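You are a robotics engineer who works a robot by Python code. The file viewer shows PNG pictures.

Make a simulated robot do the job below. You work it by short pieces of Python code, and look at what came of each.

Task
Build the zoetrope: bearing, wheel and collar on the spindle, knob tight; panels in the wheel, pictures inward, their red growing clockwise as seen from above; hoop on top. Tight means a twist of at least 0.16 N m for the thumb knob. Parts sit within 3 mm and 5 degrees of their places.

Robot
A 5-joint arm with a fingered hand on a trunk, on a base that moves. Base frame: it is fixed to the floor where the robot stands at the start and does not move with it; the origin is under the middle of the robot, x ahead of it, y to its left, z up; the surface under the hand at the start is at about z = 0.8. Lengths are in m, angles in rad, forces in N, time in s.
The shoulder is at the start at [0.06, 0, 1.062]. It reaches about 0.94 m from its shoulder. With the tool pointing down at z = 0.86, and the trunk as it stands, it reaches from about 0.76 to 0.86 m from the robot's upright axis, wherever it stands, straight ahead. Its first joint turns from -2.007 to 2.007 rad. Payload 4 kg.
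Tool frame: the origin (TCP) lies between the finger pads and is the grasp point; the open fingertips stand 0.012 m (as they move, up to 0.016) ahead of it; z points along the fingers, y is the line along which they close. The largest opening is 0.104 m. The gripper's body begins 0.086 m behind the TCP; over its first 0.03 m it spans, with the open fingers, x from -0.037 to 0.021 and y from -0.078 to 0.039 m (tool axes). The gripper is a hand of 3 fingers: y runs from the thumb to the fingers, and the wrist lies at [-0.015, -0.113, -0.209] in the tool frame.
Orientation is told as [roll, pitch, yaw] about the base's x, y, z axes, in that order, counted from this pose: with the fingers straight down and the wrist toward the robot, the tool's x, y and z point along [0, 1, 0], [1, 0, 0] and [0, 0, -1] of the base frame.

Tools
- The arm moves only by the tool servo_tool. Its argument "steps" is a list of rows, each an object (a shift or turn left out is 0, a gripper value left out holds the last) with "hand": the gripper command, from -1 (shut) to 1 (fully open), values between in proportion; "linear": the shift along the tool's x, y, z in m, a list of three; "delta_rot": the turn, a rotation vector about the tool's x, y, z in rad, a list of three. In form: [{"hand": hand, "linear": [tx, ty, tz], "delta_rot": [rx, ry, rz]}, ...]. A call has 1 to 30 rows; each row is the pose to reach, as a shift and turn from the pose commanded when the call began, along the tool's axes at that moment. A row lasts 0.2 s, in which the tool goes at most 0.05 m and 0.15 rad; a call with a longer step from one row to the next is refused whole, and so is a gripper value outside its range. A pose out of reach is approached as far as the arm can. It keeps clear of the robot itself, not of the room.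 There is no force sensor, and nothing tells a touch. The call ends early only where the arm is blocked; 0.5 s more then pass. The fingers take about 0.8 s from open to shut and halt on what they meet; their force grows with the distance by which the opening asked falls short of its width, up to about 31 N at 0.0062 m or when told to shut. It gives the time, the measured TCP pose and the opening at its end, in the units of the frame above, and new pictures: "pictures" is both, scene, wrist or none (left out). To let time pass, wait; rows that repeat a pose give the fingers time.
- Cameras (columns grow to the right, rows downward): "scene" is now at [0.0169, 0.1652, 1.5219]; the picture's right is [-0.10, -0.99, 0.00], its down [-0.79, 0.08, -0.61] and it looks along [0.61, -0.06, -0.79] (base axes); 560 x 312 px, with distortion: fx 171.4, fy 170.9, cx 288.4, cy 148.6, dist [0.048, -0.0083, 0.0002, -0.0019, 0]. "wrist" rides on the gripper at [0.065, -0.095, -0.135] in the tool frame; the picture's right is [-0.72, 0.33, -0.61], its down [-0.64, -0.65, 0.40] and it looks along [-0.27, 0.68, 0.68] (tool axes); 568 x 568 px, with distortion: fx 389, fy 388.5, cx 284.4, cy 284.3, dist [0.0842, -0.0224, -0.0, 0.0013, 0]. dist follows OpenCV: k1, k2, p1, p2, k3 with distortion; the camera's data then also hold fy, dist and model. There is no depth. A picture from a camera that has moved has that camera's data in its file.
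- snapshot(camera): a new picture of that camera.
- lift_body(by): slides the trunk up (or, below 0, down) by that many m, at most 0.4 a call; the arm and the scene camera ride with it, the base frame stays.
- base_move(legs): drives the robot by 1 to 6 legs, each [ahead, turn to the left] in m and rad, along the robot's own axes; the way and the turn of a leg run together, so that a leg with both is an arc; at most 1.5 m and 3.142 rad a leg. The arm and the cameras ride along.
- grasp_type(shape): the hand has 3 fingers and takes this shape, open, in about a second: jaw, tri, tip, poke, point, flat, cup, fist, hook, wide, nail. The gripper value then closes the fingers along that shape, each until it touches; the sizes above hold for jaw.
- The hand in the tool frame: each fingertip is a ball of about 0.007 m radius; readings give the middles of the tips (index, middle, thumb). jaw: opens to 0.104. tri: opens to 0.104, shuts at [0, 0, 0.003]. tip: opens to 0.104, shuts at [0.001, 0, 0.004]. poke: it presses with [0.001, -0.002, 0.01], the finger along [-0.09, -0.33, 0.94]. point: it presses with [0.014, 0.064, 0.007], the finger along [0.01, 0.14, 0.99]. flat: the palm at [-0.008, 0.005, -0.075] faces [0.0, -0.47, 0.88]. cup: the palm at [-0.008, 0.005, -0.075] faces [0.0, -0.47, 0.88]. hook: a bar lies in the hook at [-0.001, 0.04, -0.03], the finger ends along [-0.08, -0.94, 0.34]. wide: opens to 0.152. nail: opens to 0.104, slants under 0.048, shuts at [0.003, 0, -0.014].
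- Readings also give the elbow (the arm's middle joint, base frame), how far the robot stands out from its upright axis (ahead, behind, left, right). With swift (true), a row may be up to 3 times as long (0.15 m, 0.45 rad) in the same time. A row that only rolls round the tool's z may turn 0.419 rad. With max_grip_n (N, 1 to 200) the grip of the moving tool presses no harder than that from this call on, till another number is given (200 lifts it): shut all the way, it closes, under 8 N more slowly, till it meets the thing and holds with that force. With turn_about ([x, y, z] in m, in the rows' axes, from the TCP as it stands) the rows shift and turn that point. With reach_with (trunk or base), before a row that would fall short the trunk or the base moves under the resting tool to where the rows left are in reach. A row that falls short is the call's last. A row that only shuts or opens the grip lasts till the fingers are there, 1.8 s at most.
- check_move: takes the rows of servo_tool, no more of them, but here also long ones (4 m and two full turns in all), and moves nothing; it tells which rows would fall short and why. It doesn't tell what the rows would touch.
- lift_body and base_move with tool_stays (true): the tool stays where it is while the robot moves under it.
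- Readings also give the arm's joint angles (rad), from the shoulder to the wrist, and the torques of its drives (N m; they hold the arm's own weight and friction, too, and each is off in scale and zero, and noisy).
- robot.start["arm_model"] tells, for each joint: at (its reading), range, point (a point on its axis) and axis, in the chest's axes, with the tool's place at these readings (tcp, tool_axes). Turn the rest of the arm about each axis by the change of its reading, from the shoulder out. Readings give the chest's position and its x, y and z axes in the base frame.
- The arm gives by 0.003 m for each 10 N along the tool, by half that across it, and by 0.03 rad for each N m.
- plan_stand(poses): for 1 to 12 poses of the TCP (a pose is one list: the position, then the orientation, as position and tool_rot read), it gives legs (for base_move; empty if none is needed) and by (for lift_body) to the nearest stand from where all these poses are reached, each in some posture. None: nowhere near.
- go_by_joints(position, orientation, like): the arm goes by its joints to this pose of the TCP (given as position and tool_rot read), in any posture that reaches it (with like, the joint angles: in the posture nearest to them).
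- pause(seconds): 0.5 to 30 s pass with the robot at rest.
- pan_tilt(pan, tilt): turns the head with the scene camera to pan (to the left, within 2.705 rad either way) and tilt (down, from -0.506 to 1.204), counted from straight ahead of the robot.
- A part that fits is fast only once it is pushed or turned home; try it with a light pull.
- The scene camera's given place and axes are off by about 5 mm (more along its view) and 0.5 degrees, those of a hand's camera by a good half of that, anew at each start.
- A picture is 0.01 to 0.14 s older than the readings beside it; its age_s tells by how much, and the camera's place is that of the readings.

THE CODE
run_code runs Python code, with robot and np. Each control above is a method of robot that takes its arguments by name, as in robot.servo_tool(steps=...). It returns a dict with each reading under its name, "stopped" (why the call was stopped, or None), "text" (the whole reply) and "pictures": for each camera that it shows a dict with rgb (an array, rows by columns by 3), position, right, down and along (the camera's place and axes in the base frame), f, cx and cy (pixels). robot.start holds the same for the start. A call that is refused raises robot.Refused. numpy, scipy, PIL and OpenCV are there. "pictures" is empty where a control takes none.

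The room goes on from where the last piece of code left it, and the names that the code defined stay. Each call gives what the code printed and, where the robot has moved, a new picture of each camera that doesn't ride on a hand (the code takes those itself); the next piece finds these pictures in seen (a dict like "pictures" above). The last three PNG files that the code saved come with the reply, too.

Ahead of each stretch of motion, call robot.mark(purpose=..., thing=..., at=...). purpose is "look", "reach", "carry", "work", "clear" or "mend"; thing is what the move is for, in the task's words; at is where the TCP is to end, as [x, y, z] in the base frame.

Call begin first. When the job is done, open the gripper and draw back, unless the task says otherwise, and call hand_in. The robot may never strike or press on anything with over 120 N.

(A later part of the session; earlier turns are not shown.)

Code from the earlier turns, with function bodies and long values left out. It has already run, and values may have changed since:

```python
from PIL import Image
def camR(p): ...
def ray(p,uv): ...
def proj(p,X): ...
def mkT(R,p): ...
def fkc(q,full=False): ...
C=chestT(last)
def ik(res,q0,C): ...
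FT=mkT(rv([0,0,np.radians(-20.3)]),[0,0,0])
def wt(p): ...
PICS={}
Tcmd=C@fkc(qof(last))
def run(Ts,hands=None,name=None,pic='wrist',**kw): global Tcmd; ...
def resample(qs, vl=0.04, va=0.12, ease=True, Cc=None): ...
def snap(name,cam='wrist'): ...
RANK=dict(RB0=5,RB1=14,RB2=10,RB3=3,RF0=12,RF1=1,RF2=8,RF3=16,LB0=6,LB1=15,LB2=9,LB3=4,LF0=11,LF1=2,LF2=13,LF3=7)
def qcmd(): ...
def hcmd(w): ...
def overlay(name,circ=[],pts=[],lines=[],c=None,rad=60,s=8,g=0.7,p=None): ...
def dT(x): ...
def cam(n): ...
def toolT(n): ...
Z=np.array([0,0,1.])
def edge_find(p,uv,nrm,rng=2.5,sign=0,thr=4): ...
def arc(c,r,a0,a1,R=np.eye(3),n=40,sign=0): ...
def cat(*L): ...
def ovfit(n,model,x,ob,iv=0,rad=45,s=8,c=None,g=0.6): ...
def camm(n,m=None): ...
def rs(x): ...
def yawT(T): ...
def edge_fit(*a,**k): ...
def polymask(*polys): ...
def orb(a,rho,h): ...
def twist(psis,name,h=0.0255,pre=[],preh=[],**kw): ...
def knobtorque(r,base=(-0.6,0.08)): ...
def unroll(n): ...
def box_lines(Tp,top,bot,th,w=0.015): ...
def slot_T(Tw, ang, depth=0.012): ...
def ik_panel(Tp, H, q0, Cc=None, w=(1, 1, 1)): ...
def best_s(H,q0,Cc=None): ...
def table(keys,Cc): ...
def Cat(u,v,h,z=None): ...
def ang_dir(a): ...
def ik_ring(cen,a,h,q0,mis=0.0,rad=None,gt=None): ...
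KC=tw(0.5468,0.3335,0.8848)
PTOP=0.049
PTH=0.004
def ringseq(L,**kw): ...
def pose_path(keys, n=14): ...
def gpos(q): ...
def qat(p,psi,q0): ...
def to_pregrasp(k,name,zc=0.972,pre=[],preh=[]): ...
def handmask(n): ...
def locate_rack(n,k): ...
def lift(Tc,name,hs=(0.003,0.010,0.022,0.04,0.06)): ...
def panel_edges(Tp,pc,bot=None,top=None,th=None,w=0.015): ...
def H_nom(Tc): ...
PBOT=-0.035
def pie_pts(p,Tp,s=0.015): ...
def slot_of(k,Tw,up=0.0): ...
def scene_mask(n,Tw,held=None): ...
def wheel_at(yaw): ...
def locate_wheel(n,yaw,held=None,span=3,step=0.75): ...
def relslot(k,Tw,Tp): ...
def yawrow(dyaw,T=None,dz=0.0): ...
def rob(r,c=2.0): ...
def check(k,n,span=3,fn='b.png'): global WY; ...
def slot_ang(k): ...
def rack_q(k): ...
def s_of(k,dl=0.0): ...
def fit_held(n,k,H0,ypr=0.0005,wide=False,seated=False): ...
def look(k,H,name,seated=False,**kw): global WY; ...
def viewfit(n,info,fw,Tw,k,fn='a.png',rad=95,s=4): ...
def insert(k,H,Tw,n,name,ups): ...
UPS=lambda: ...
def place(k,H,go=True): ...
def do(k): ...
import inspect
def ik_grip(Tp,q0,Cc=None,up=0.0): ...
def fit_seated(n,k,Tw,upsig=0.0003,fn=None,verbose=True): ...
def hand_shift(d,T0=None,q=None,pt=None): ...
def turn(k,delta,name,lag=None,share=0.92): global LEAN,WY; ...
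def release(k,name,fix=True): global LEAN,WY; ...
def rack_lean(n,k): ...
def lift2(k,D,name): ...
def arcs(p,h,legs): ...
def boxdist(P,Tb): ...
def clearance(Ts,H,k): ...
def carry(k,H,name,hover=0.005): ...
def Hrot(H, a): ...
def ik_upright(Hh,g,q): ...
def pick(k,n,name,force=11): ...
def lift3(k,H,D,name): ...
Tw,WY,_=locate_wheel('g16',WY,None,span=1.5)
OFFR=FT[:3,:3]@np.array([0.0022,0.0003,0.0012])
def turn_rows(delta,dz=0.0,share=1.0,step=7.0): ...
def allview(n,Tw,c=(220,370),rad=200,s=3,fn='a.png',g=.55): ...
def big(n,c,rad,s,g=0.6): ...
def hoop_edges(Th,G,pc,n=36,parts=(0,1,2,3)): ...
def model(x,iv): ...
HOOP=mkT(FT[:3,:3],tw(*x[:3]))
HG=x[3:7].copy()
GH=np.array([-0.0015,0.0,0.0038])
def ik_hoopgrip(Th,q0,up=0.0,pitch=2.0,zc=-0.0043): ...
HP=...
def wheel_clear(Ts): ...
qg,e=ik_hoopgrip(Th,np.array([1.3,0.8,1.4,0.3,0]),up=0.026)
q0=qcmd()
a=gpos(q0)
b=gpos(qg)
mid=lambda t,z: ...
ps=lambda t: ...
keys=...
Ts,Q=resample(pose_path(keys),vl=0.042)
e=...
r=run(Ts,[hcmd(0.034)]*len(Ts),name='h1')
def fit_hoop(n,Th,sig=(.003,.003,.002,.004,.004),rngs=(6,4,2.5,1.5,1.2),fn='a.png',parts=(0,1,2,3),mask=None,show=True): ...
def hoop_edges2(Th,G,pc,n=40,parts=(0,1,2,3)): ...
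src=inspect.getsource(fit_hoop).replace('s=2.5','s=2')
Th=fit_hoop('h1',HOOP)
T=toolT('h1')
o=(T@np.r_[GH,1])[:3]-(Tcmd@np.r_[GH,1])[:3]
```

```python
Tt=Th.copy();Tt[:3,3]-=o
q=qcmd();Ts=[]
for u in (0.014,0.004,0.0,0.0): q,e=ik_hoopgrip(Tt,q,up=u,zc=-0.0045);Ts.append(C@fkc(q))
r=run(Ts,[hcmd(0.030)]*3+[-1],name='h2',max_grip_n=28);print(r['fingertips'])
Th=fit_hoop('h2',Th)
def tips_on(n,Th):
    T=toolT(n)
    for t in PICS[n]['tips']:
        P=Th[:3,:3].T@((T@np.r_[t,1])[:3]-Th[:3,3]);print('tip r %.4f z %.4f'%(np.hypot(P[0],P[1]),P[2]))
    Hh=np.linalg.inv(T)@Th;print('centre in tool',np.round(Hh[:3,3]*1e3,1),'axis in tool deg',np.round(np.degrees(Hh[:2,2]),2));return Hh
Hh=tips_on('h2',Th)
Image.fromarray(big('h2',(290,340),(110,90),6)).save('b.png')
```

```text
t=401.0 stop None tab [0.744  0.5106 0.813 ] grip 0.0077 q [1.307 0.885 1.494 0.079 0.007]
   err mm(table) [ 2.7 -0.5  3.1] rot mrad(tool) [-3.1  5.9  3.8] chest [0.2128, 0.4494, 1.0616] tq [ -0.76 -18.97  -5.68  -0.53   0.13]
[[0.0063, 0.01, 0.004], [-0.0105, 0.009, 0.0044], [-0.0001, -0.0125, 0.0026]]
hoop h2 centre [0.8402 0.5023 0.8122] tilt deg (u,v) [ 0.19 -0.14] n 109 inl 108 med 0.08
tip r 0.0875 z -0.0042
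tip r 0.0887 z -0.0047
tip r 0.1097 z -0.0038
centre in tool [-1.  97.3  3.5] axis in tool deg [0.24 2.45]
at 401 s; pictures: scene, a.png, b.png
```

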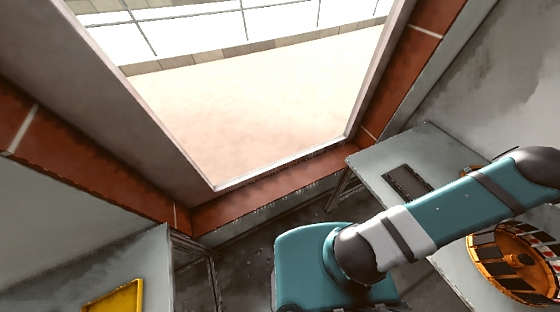

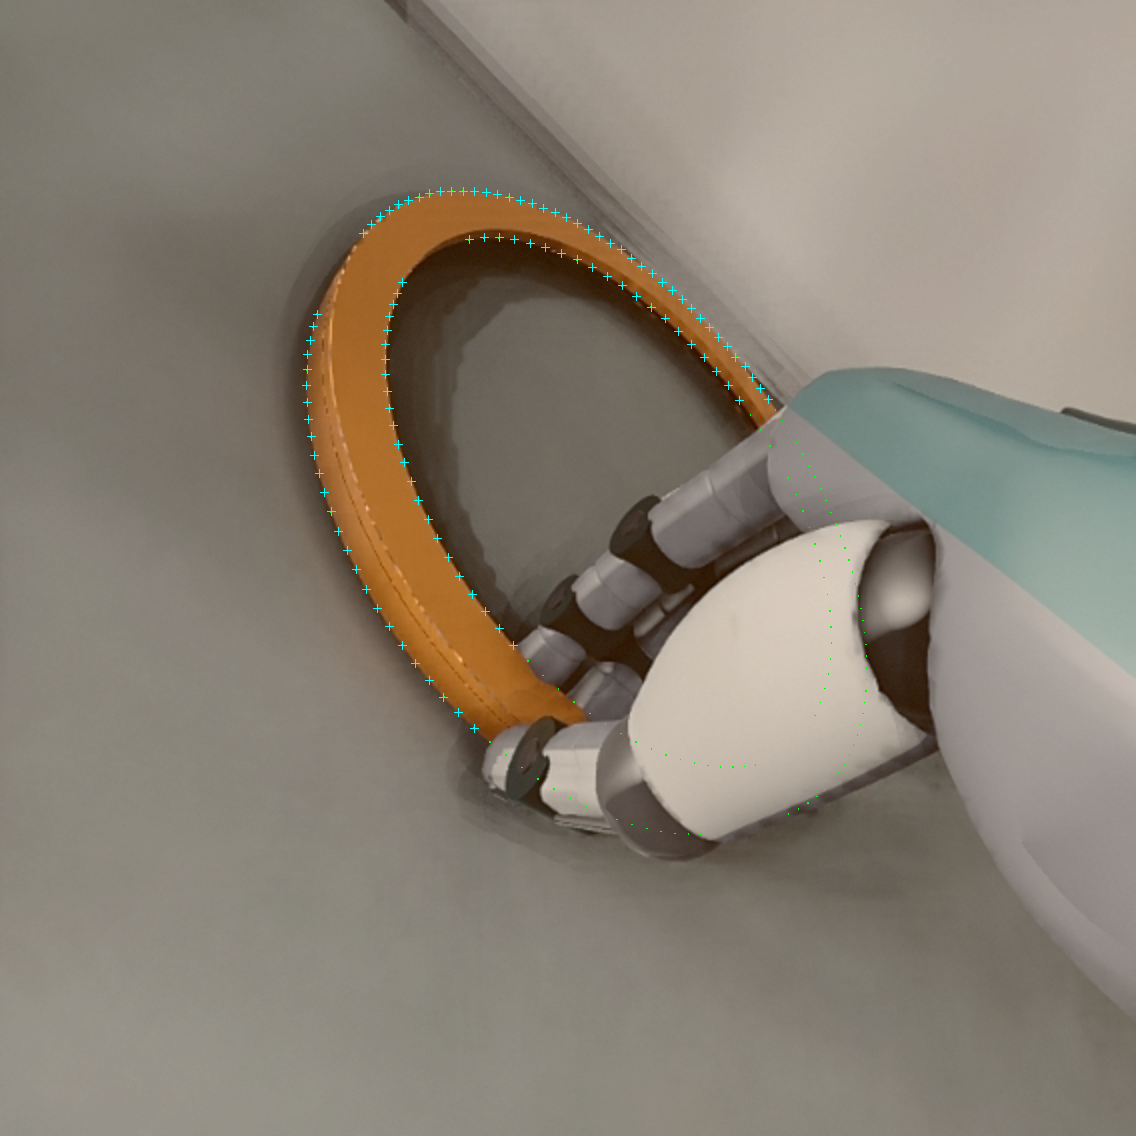

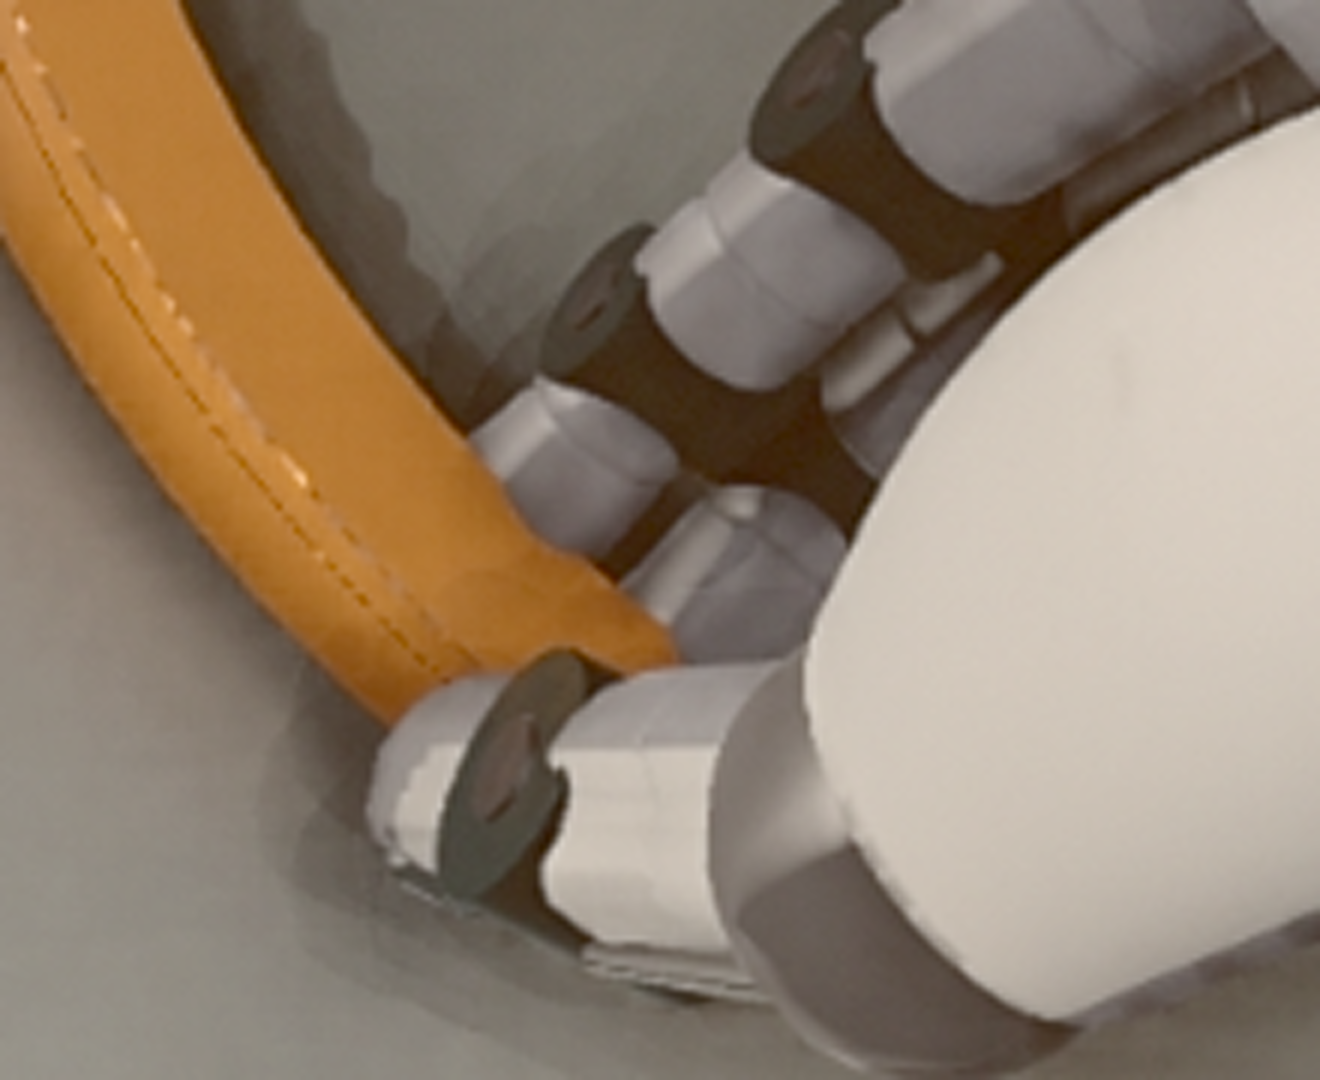

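```python
q=qcmd();Ts=[]
for u,pt in ((0.003,2.3),(0.010,3),(0.022,4),(0.040,5)): q,e=ik_hoopgrip(Tt,q,up=u,zc=-0.0045,pitch=pt);Ts.append(C@fkc(q))
robot.mark(purpose='carry',thing='hoop',at=list(map(float,KC+ang_dir(155.7)*0.0985+0.064*Z)))
r=run(Ts,name='h3');print(r['fingertips'])
Image.fromarray(cam('h3')['rgb']).resize((1136,1136),Image.LANCZOS).save('b.png')
def find_hoop(n,Hh,drs=np.arange(-4,20,1.0),yws=(0,),**kw):
    T=toolT(n);p=camm(n,handmask(n));best=None;G=dT([*GH,0,0,0])
    rgb=p['rgb'].astype(float);org=((rgb[...,0]-rgb[...,2])/(rgb.sum(2)+30)>0.25)
    a=np.radians(np.arange(0,360,4));ring=lambda r_:np.c_[r_*np.cos(a),r_*np.sin(a),0*a,0*a+1]
    for dr in drs:
      for yw in yws:
        Th=T@G@dT([0,0,0,np.radians(dr),0,np.radians(yw)])@np.linalg.inv(G)@Hh;sc=0
        for r_,w in ((0.0935,1),(0.1035,1),(0.110,-0.5)):
            uv=proj(p,(ring(r_)@Th.T)[:,:3]).round().astype(int).clip(0,567);m=p['mask'][uv[:,1],uv[:,0]];sc+=w*org[uv[m,1],uv[m,0]].mean()
        if best is None or sc>best[0]: best=(sc,dr,yw,Th)
    print('coarse',best[:3]);return fit_hoop(n,best[3],sig=(.004,.003,.004,.03,.03),rngs=(8,5,3,2,1.2),**kw)
Th=find_hoop('h3',Hh,yws=(-3,0,3));Hh=tips_on('h3',Th)
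```

```text
t=402.3 stop None tab [0.7429 0.5116 0.8514] grip 0.0056 q [1.307 0.798 1.55  0.056 0.009]
   err mm(table) [1.9 0.4 1.5] rot mrad(tool) [-3.8  5.2  8.7] chest [0.2133, 0.4493, 1.0626] tq [ -0.3  -19.7   -6.54  -0.86   0.05]
[[0.0075, 0.0093, 0.0041], [-0.0122, 0.01, 0.0034], [-0.0008, -0.0117, 0.0035]]
coarse (np.float64(1.87), np.float64(3.0), -3)
hoop h3 centre [0.842  0.508  0.8525] tilt deg (u,v) [0.02 0.19] n 111 inl 110 med 0.06
tip r 0.0883 z -0.0038
tip r 0.0891 z -0.0032
tip r 0.1093 z -0.0052
centre in tool [ 3.8 97.5  8.5] axis in tool deg [0.53 5.29]
at 402 s; pictures: scene, b.png, a.png
```

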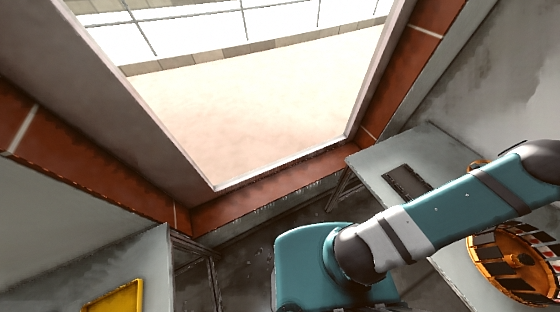

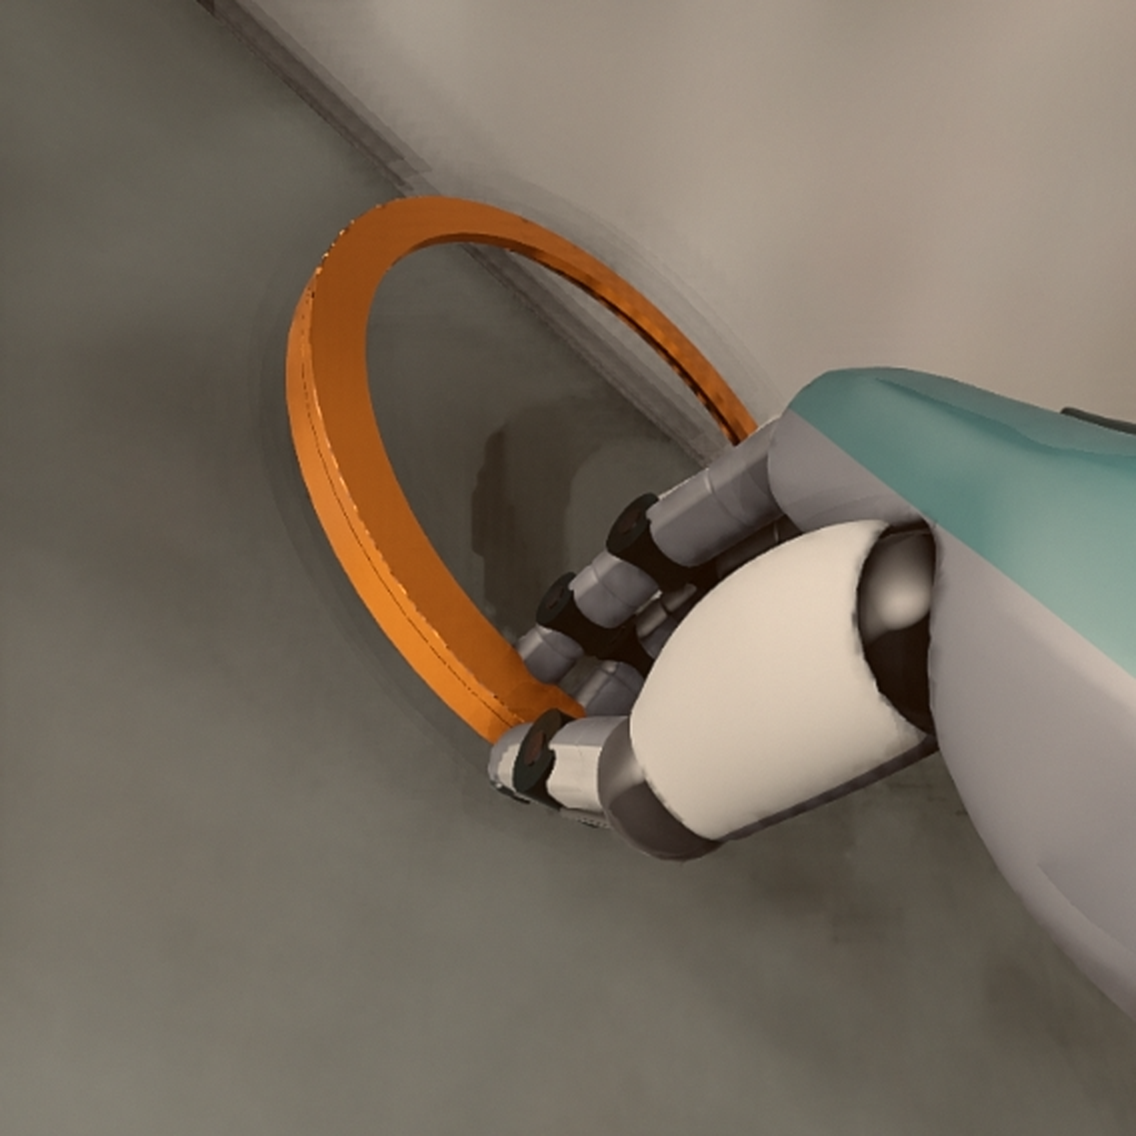

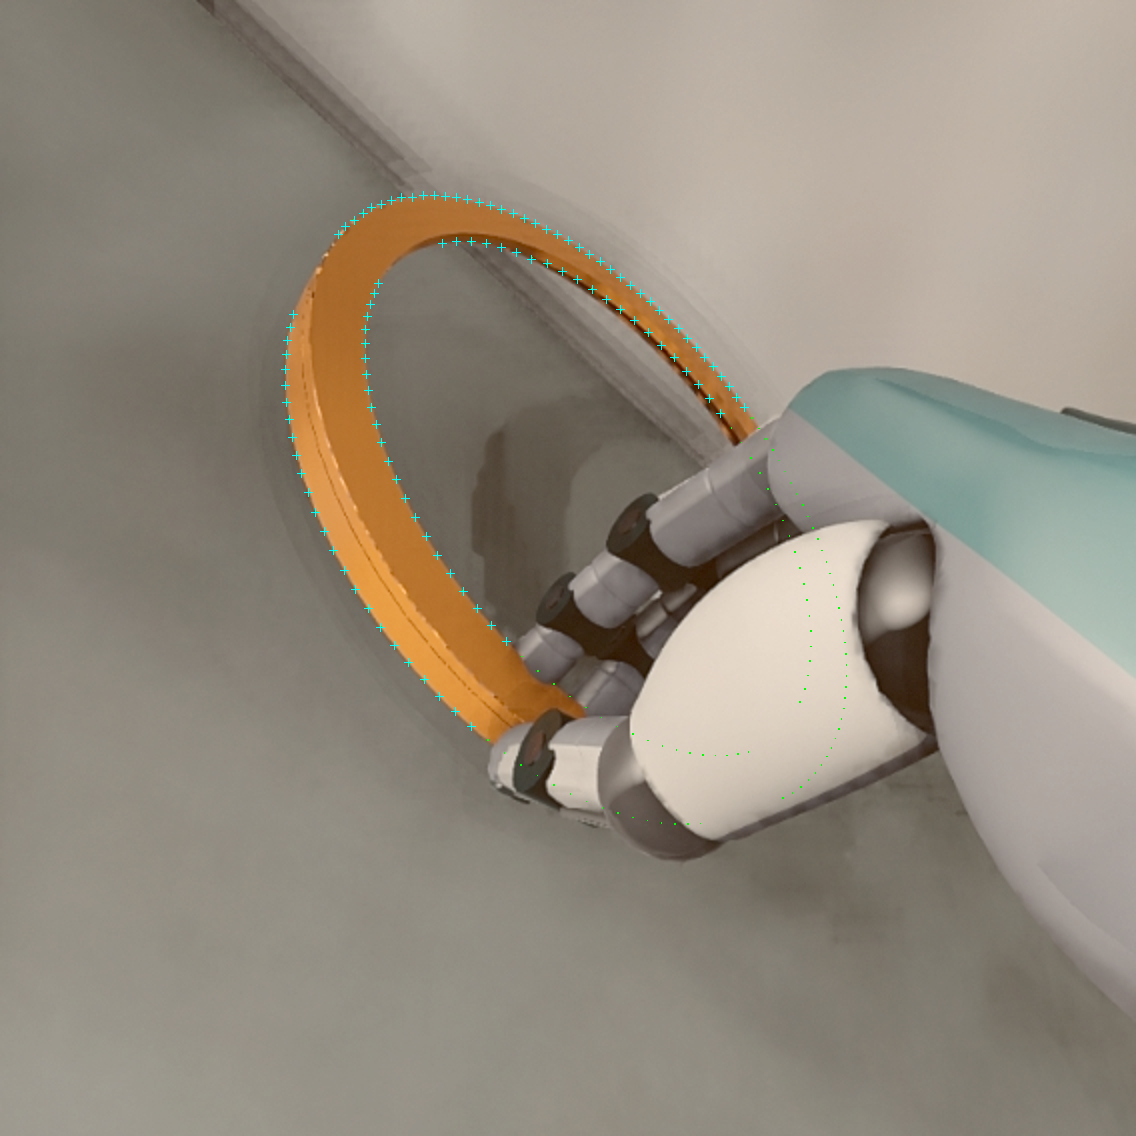

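```python
snap('h3b','wrist')
Th2=fit_hoop('h3b',toolT('h3b')@Hh,sig=(.004,.003,.004,.03,.03),show=False);Hh=tips_on('h3b',Th2)
p=cam('h3b');L=[]
for r_ in (0.1016,0.1036,0.1056):
    L.append(proj(p,arc(Th2[:3,3]-HG[2]*Th2[:3,2],r_,-80,60,Th2[:3,:3],60)[0]))
Image.fromarray(np.hstack([overlay('h3b',circ=[],pts=[],lines=l,c=(320,170),rad=60,s=8,g=.5) for l in (L,[])])).save('a.png')
# silhouette of the far skirt's lower edge, as a radius on the hoop's bottom plane
P,Tg,_=arc(Th2[:3,3]-HG[2]*Th2[:3,2],0.1036,-50,10,Th2[:3,:3],25);uv=proj(p,P);t=proj(p,P+1e-4*Tg)-uv;t/=np.linalg.norm(t,axis=1)[:,None];nn=np.c_[t[:,1],-t[:,0]]
ed,ok,gm=edge_find(p,uv,nn,2.5,0,10);d=ray(p,ed);o_=np.array(p['position']);c_=Th2[:3,3]-HG[2]*Th2[:3,2];tt=((c_-o_)@Th2[:3,2])/(d@Th2[:3,2])
print(np.round(np.linalg.norm(o_+d*tt[:,None]-c_,axis=1)*1e3,1),ok)
```

```text
hoop h3b centre [0.8421 0.508  0.8525] tilt deg (u,v) [0.01 0.19] n 111 inl 110 med 0.07
tip r 0.0884 z -0.0037
tip r 0.0891 z -0.0031
tip r 0.1094 z -0.0051
centre in tool [ 3.8 97.6  8.5] axis in tool deg [0.53 5.28]
[106.7 105.3 102.4 101.9 102.8 104.9 106.2 103.1 106.7 103.1 102.8 103.1 107.  103.3 102.8 103.1 103.3 106.6 103.1 103.1 103.4 103.4 103.1 103.4
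 103.2] [False False False False False False False  True  True  True  True  True  True  True  True  True  True  True  True  True  True  True  True  True
  True]
at 402 s; pictures: a.png
```

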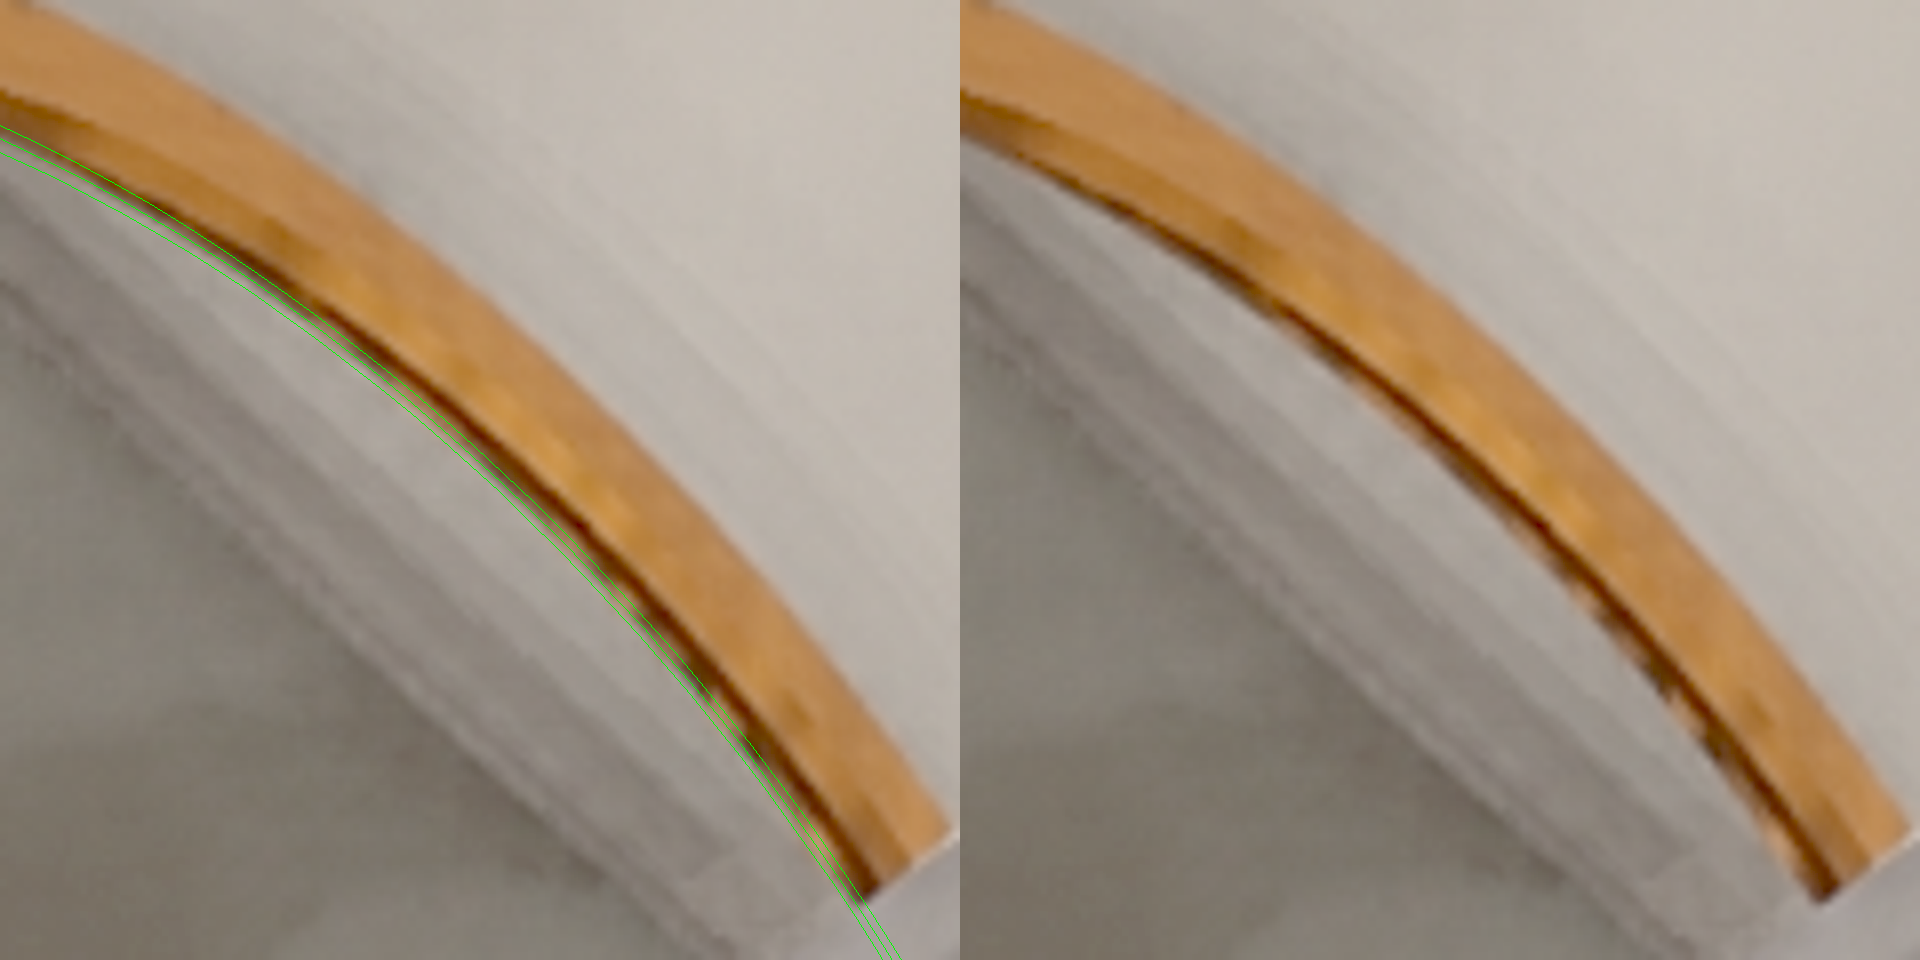

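```python
def ik_hoop(c,Hh,q0,ax=Z):
    def res(T):
        P=T@Hh;return np.r_[P[:3,3]-c,0.3*(P[:2,2]-ax[:2])]
    return ik(res,q0,C)
ZT=0.9437
c0=(Tcmd@Hh)[:3,3];oW=FT[:3,:3]@np.array([0.0015,0.0003,0.0012])
c1=np.r_[KC[:2],ZT+0.009+HG[2]]-oW
from scipy.interpolate import PchipInterpolator
P=np.array([c0,np.r_[(c0+(c1-c0)*0.06)[:2],0.91],np.r_[(c0+(c1-c0)*0.25)[:2],0.972],np.r_[(c0+(c1-c0)*0.45)[:2],0.988],np.r_[(c0+(c1-c0)*0.85)[:2],0.986],np.r_[(c0+(c1-c0)*0.985)[:2],0.975],c1])
s_=np.r_[0,np.cumsum(np.linalg.norm(np.diff(P,axis=0),axis=1))];f=PchipInterpolator(s_/s_[-1],P)
q=qcmd();qs=[q]
for t in np.linspace(0,1,80)[1:]: q,e=ik_hoop(f(t),Hh,q);qs.append(q);assert e<1e-4
Ts,Q=resample(qs,vl=0.032)
for T in Ts:
    c=(T@Hh)[:3,3];print(np.round(wt(c),3),'gap xy %.3f'%(np.hypot(*(c-KC)[:2])-0.1056-0.101),'bottom over tops %.3f'%(c[2]-HG[2]-ZT))
print(np.round(Q[-1],2),wheel_clear(Ts))
```

```text
[0.836 0.505 0.866] gap xy 0.130 bottom over tops -0.090
[0.827 0.5   0.896] gap xy 0.120 bottom over tops -0.060
[0.814 0.492 0.924] gap xy 0.104 bottom over tops -0.032
[0.796 0.481 0.948] gap xy 0.083 bottom over tops -0.008
[0.773 0.468 0.968] gap xy 0.057 bottom over tops 0.011
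[0.747 0.452 0.98 ] gap xy 0.026 bottom over tops 0.024
[0.719 0.436 0.987] gap xy -0.007 bottom over tops 0.031
[0.69  0.419 0.988] gap xy -0.040 bottom over tops 0.032
[0.66  0.401 0.988] gap xy -0.074 bottom over tops 0.031
[0.631 0.384 0.987] gap xy -0.109 bottom over tops 0.031
[0.601 0.366 0.986] gap xy -0.144 bottom over tops 0.030
[0.57  0.348 0.983] gap xy -0.179 bottom over tops 0.027
[0.549 0.335 0.974] gap xy -0.204 bottom over tops 0.018
[0.545 0.333 0.964] gap xy -0.205 bottom over tops 0.008
[ 1.69 -0.01  2.43 -0.01  0.01] [0.074 0.072 0.078 0.073 0.058 0.038 0.029 0.028 0.028 0.028 0.027 0.025 0.02  0.01 ]
at 402 s; pictures: none, as the robot has not moved
```

```python
robot.mark(purpose='carry',thing='hoop',at=list(map(float,Ts[-1][:3,3]-0.0177*Z)))
r=run(Ts,name='h4');print(r['fingertips'])
Th=find_hoop('h4',Hh,drs=np.arange(-2,5,1.0),yws=(-3,-1.5,0,1.5,3));Hh=tips_on('h4',Th)
Image.fromarray(big('h4',(284,284),(284,284),3,g=.7)).save('b.png')
```

```text
t=405.6 stop None tab [0.4576 0.3769 0.9653] grip 0.0052 q [ 1.682 -0.009  2.426 -0.014  0.026]
   err mm(table) [1.2 2.5 1.8] rot mrad(tool) [-2.7  9.4  2.9] chest [0.2129, 0.4495, 1.0626] tq [-0.16 -7.72 -6.93 -0.75  0.07]
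[[0.0061, 0.0097, 0.0043], [-0.0117, 0.0092, 0.003], [0.0009, -0.0124, 0.003]]
coarse (np.float64(1.7812499999999998), np.float64(1.0), 3)
hoop h4 centre [0.541  0.3297 0.963 ] tilt deg (u,v) [ 0.53 -0.66] n 105 inl 105 med 0.07
tip r 0.0878 z -0.0044
tip r 0.0883 z -0.0034
tip r 0.1094 z -0.0055
centre in tool [-3.4 96.9  9.1] axis in tool deg [0.55 6.13]
at 406 s; pictures: scene, a.png, b.png
```

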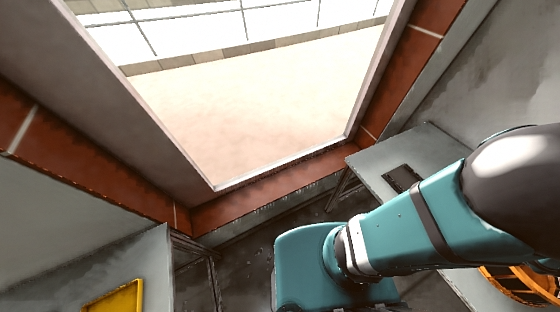

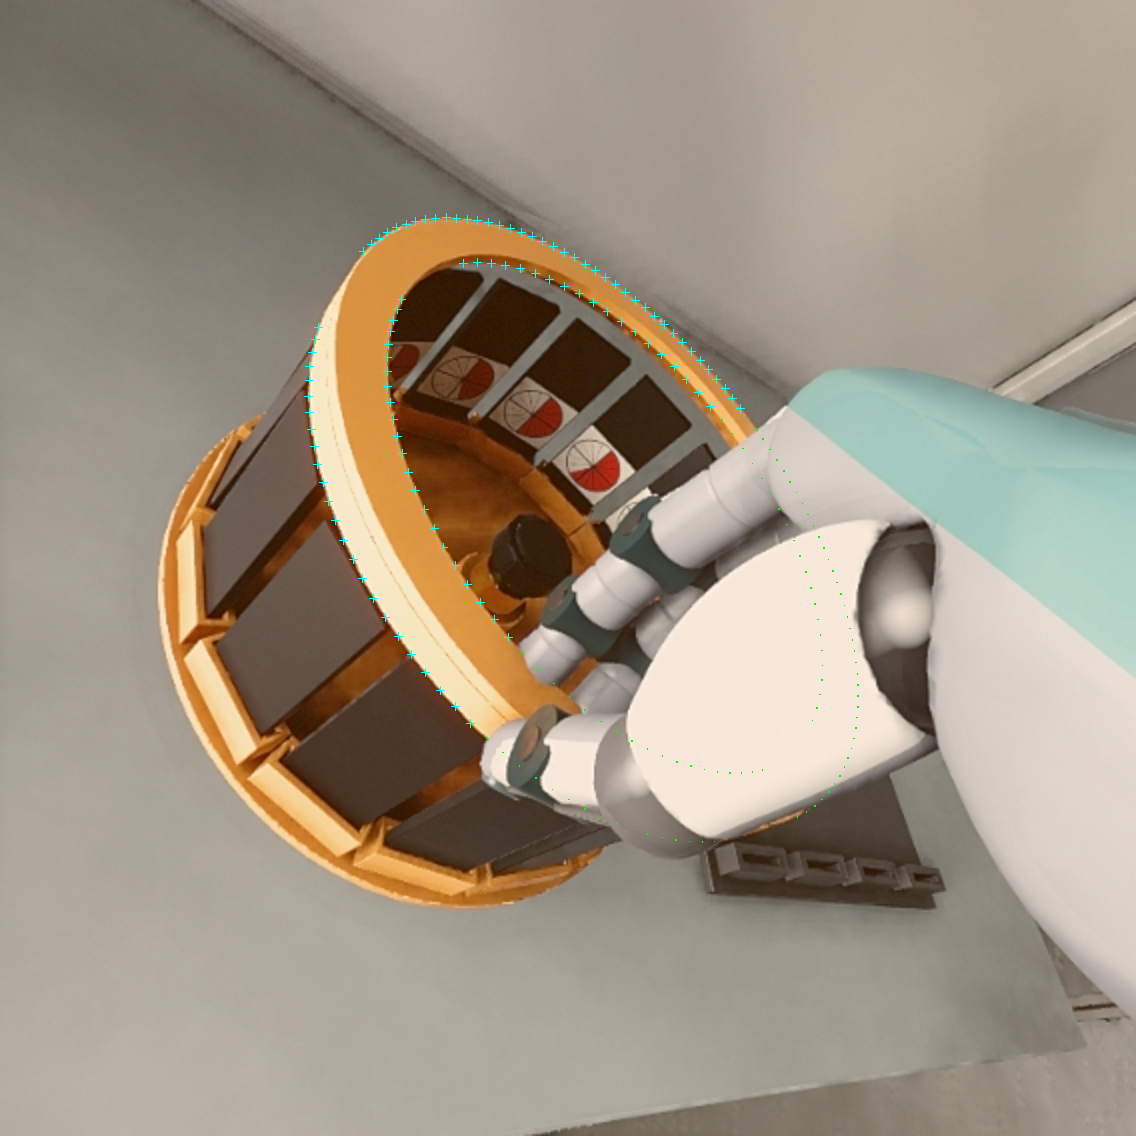

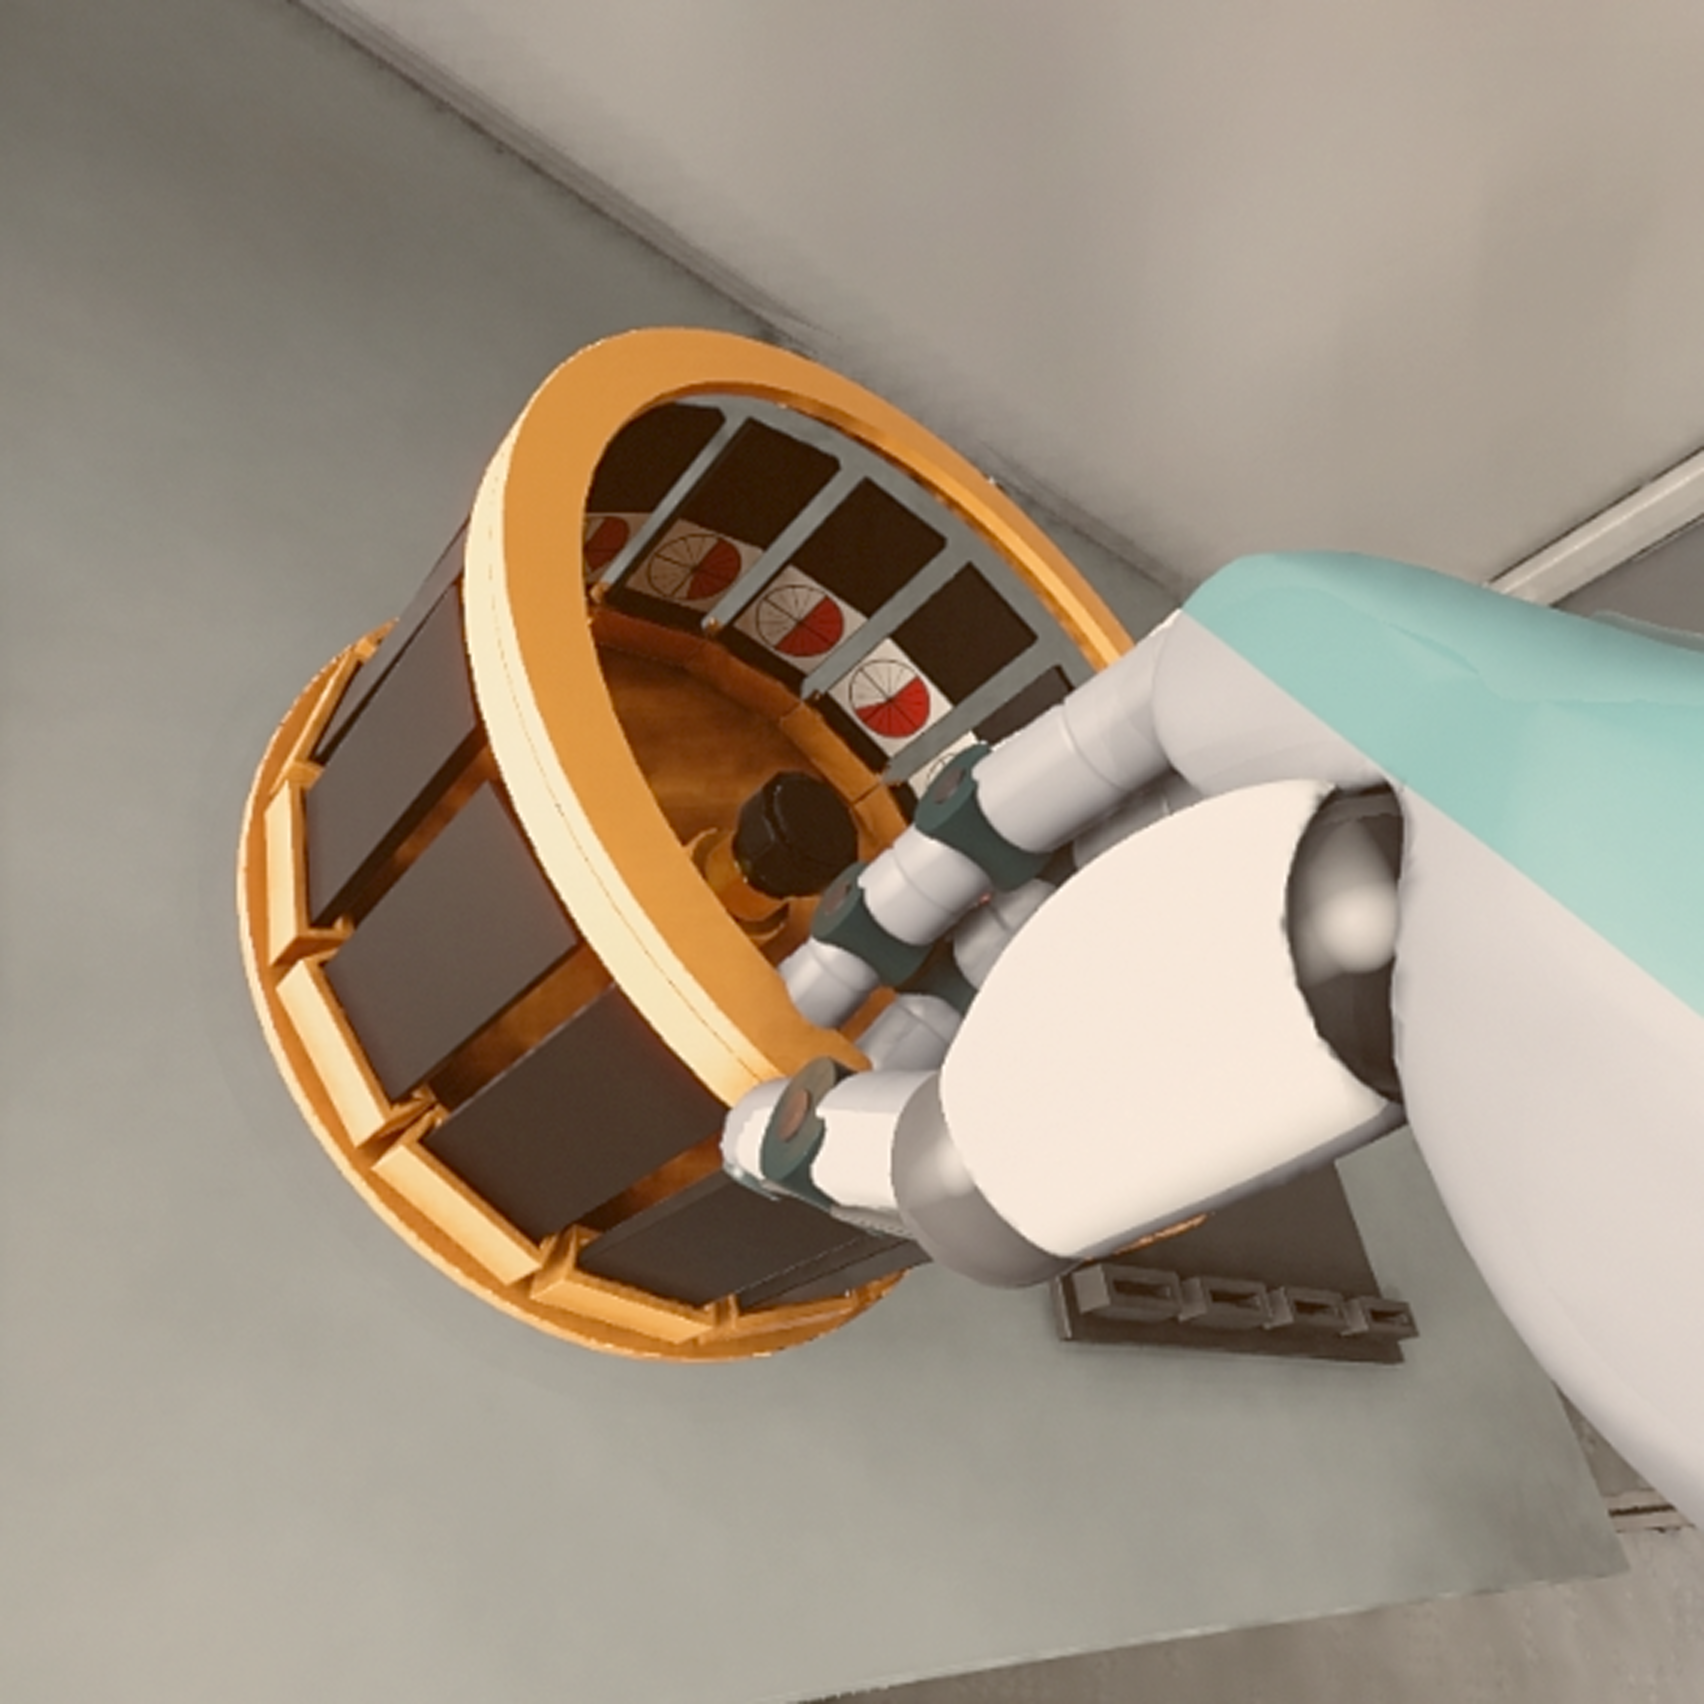

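```python
ALL=sorted(RANK,key=lambda j:RANK[j])
def occluded(P,pc,Tw,Th,own):
    occ=np.zeros(len(P),bool);D=P-pc
    for j in ALL:
        Tb=slot_of(j,Tw);o_=(pc-Tb[:3,3])@Tb[:3,:3];d=D@Tb[:3,:3]
        lo=np.array([-0.0162,PBOT,-PTH-0.001]);hi=np.array([0.0162,PTOP+0.001,0.001])
        with np.errstate(divide='ignore',invalid='ignore'): t1=(lo-o_)/d;t2=(hi-o_)/d
        tn=np.minimum(t1,t2).max(1);tf=np.maximum(t1,t2).min(1)
        occ|=(tn<tf)&(tn<0.99)&(tn>0)&(own!=RANK[j])
    if Th is not None:
        o_=(pc-Th[:3,3])@Th[:3,:3];d=D@Th[:3,:3]
        for z,ri in [(z,0.090) for z in (0.001,-0.002,-0.005)]+[(z,0.1005) for z in (-0.007,-0.009,-0.011,-0.0138)]:
            t=(z-o_[2])/d[:,2];r=np.hypot(*(o_[:2]+d[:,:2]*t[:,None]).T);occ|=(t>0)&(t<1)&(r>ri)&(r<0.107)
    o_=pc-KC
    for z in np.arange(-0.02,0.036,0.006):
        t=(z-o_[2])/D[:,2];r=np.hypot(*(o_[:2]+D[:,:2]*t[:,None]).T);occ|=(t>0)&(t<1)&(r<0.018)
    return occ
def drum_pts(Tw,pc,Th,skip=(4,)):
    P=[];Tg=[];own=[];kind=[]
    for j in ALL:
        if RANK[j] in skip: continue
        S_=slot_of(j,Tw);c=(pc-S_[:3,3])@S_[:3,:3]
        cs=np.array([[-.015,0],[.015,0],[.015,-PTH],[-.015,-PTH]]);v=cs-c[[0,2]];m=v.mean(0);ang=np.arctan2(m[0]*v[:,1]-m[1]*v[:,0],v@m)
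        for i in (np.argmin(ang),np.argmax(ang)):
            for y in np.r_[np.linspace(-0.019,-0.017,1),np.linspace(0.018 if c[2]>0 else -0.012,PTOP-0.003,8)]:
                P.append([cs[i,0],y,cs[i,1],RANK[j],0])
        if abs(c[2])>0.03:
            for x_ in np.linspace(-.012,.012,6): P.append([x_,PTOP,-PTH if c[2]>0 else 0,RANK[j],1])
    P=np.array(P);W=np.zeros((len(P),3));Tg=W.copy()
    for j in ALL:
        s=P[:,3]==RANK[j];S_=slot_of(j,Tw);W[s]=P[s,:3]@S_[:3,:3].T+S_[:3,3];Tg[s]=np.where(P[s,4:5]==0,S_[:3,1],S_[:3,0])
    ok=~occluded(W,pc,Tw,Th,P[:,3])
    return (W[ok]-Tw[:3,3])@Tw[:3,:3],Tg[ok]@Tw[:3,:3],P[ok,3].astype(int),P[ok,4]
def fit_drum(n,Th,yaw,fn='b.png',skip=(4,),rngs=(4,2.5,1.5,1.2),c=(240,270),rad=190):
    p=camm(n,handmask(n));pc=np.array(p['position']);T0=wheel_at(yaw)
    Pl,Tl,own,kind=drum_pts(T0,pc,Th,skip)
    vis=((Pl@T0[:3,:3].T+T0[:3,3]-pc)@camR(p));vis=(vis[:,2]>0.04)&(np.hypot(vis[:,0],vis[:,1])/vis[:,2]<1.1);Pl,Tl,own,kind=Pl[vis],Tl[vis],own[vis],kind[vis]
    def mod(x,iv):
        T=T0@dT(x);return Pl@T[:3,:3].T+T[:3,3],Tl@T[:3,:3].T,np.zeros(len(Pl))
    x,ob=edge_fit([p],mod,np.zeros(6),(.002,.002,.0015,.004,.004,.02),rngs=rngs,thr=6)
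    T=T0@dT(x);e,nn,ok=ob[0];d=((proj(p,mod(x,0)[0])-e)*nn).sum(1)
    print('drum centre',wt(T[:3,3]),'yaw %.2f'%yawT(T),'tilt deg',np.round(np.degrees(FT[:3,:3].T@T[:3,2])[:2],2),'n',ok.sum(),'inl',(np.abs(d[ok])<0.6).sum(),'med %.2f'%np.median(np.abs(d[ok])))
    print({int(j):round(float(np.median(np.abs(d[ok&(own==j)]))),2) for j in np.unique(own[ok])})
    Image.fromarray(ovfit(n,mod,x,ob,c=c,rad=rad,s=4,g=.55)).save(fn)
    if Th is not None:
        top=(T@[0,0,ZT-KC[2],1])[:3];dd=Th[:3,3]-top;dd=T[:3,:3].T@dd;R_=FT[:3,:3].T@T[:3,:3]
        print('hoop rel drum top: u,v,z mm',np.round(R_@dd*1e3,1),'rel tilt deg',np.round(np.degrees(FT[:3,:3].T@(Th[:3,2]-T[:3,2]))[:2],2))
    return T
Td=fit_drum('h4',Th,WY)
```

```text
drum centre [0.5453 0.3338 0.8834] yaw 78.29 tilt deg [0.03 0.01] n 128 inl 121 med 0.07
{1: 0.34, 2: 0.06, 3: 0.18, 6: 0.06, 7: 0.18, 8: 0.06, 9: 0.06, 15: 0.11, 16: 0.16}
hoop rel drum top: u,v,z mm [-4.4 -4.1 20.8] rel tilt deg [ 0.5  -0.67]
at 406 s; pictures: b.png
```

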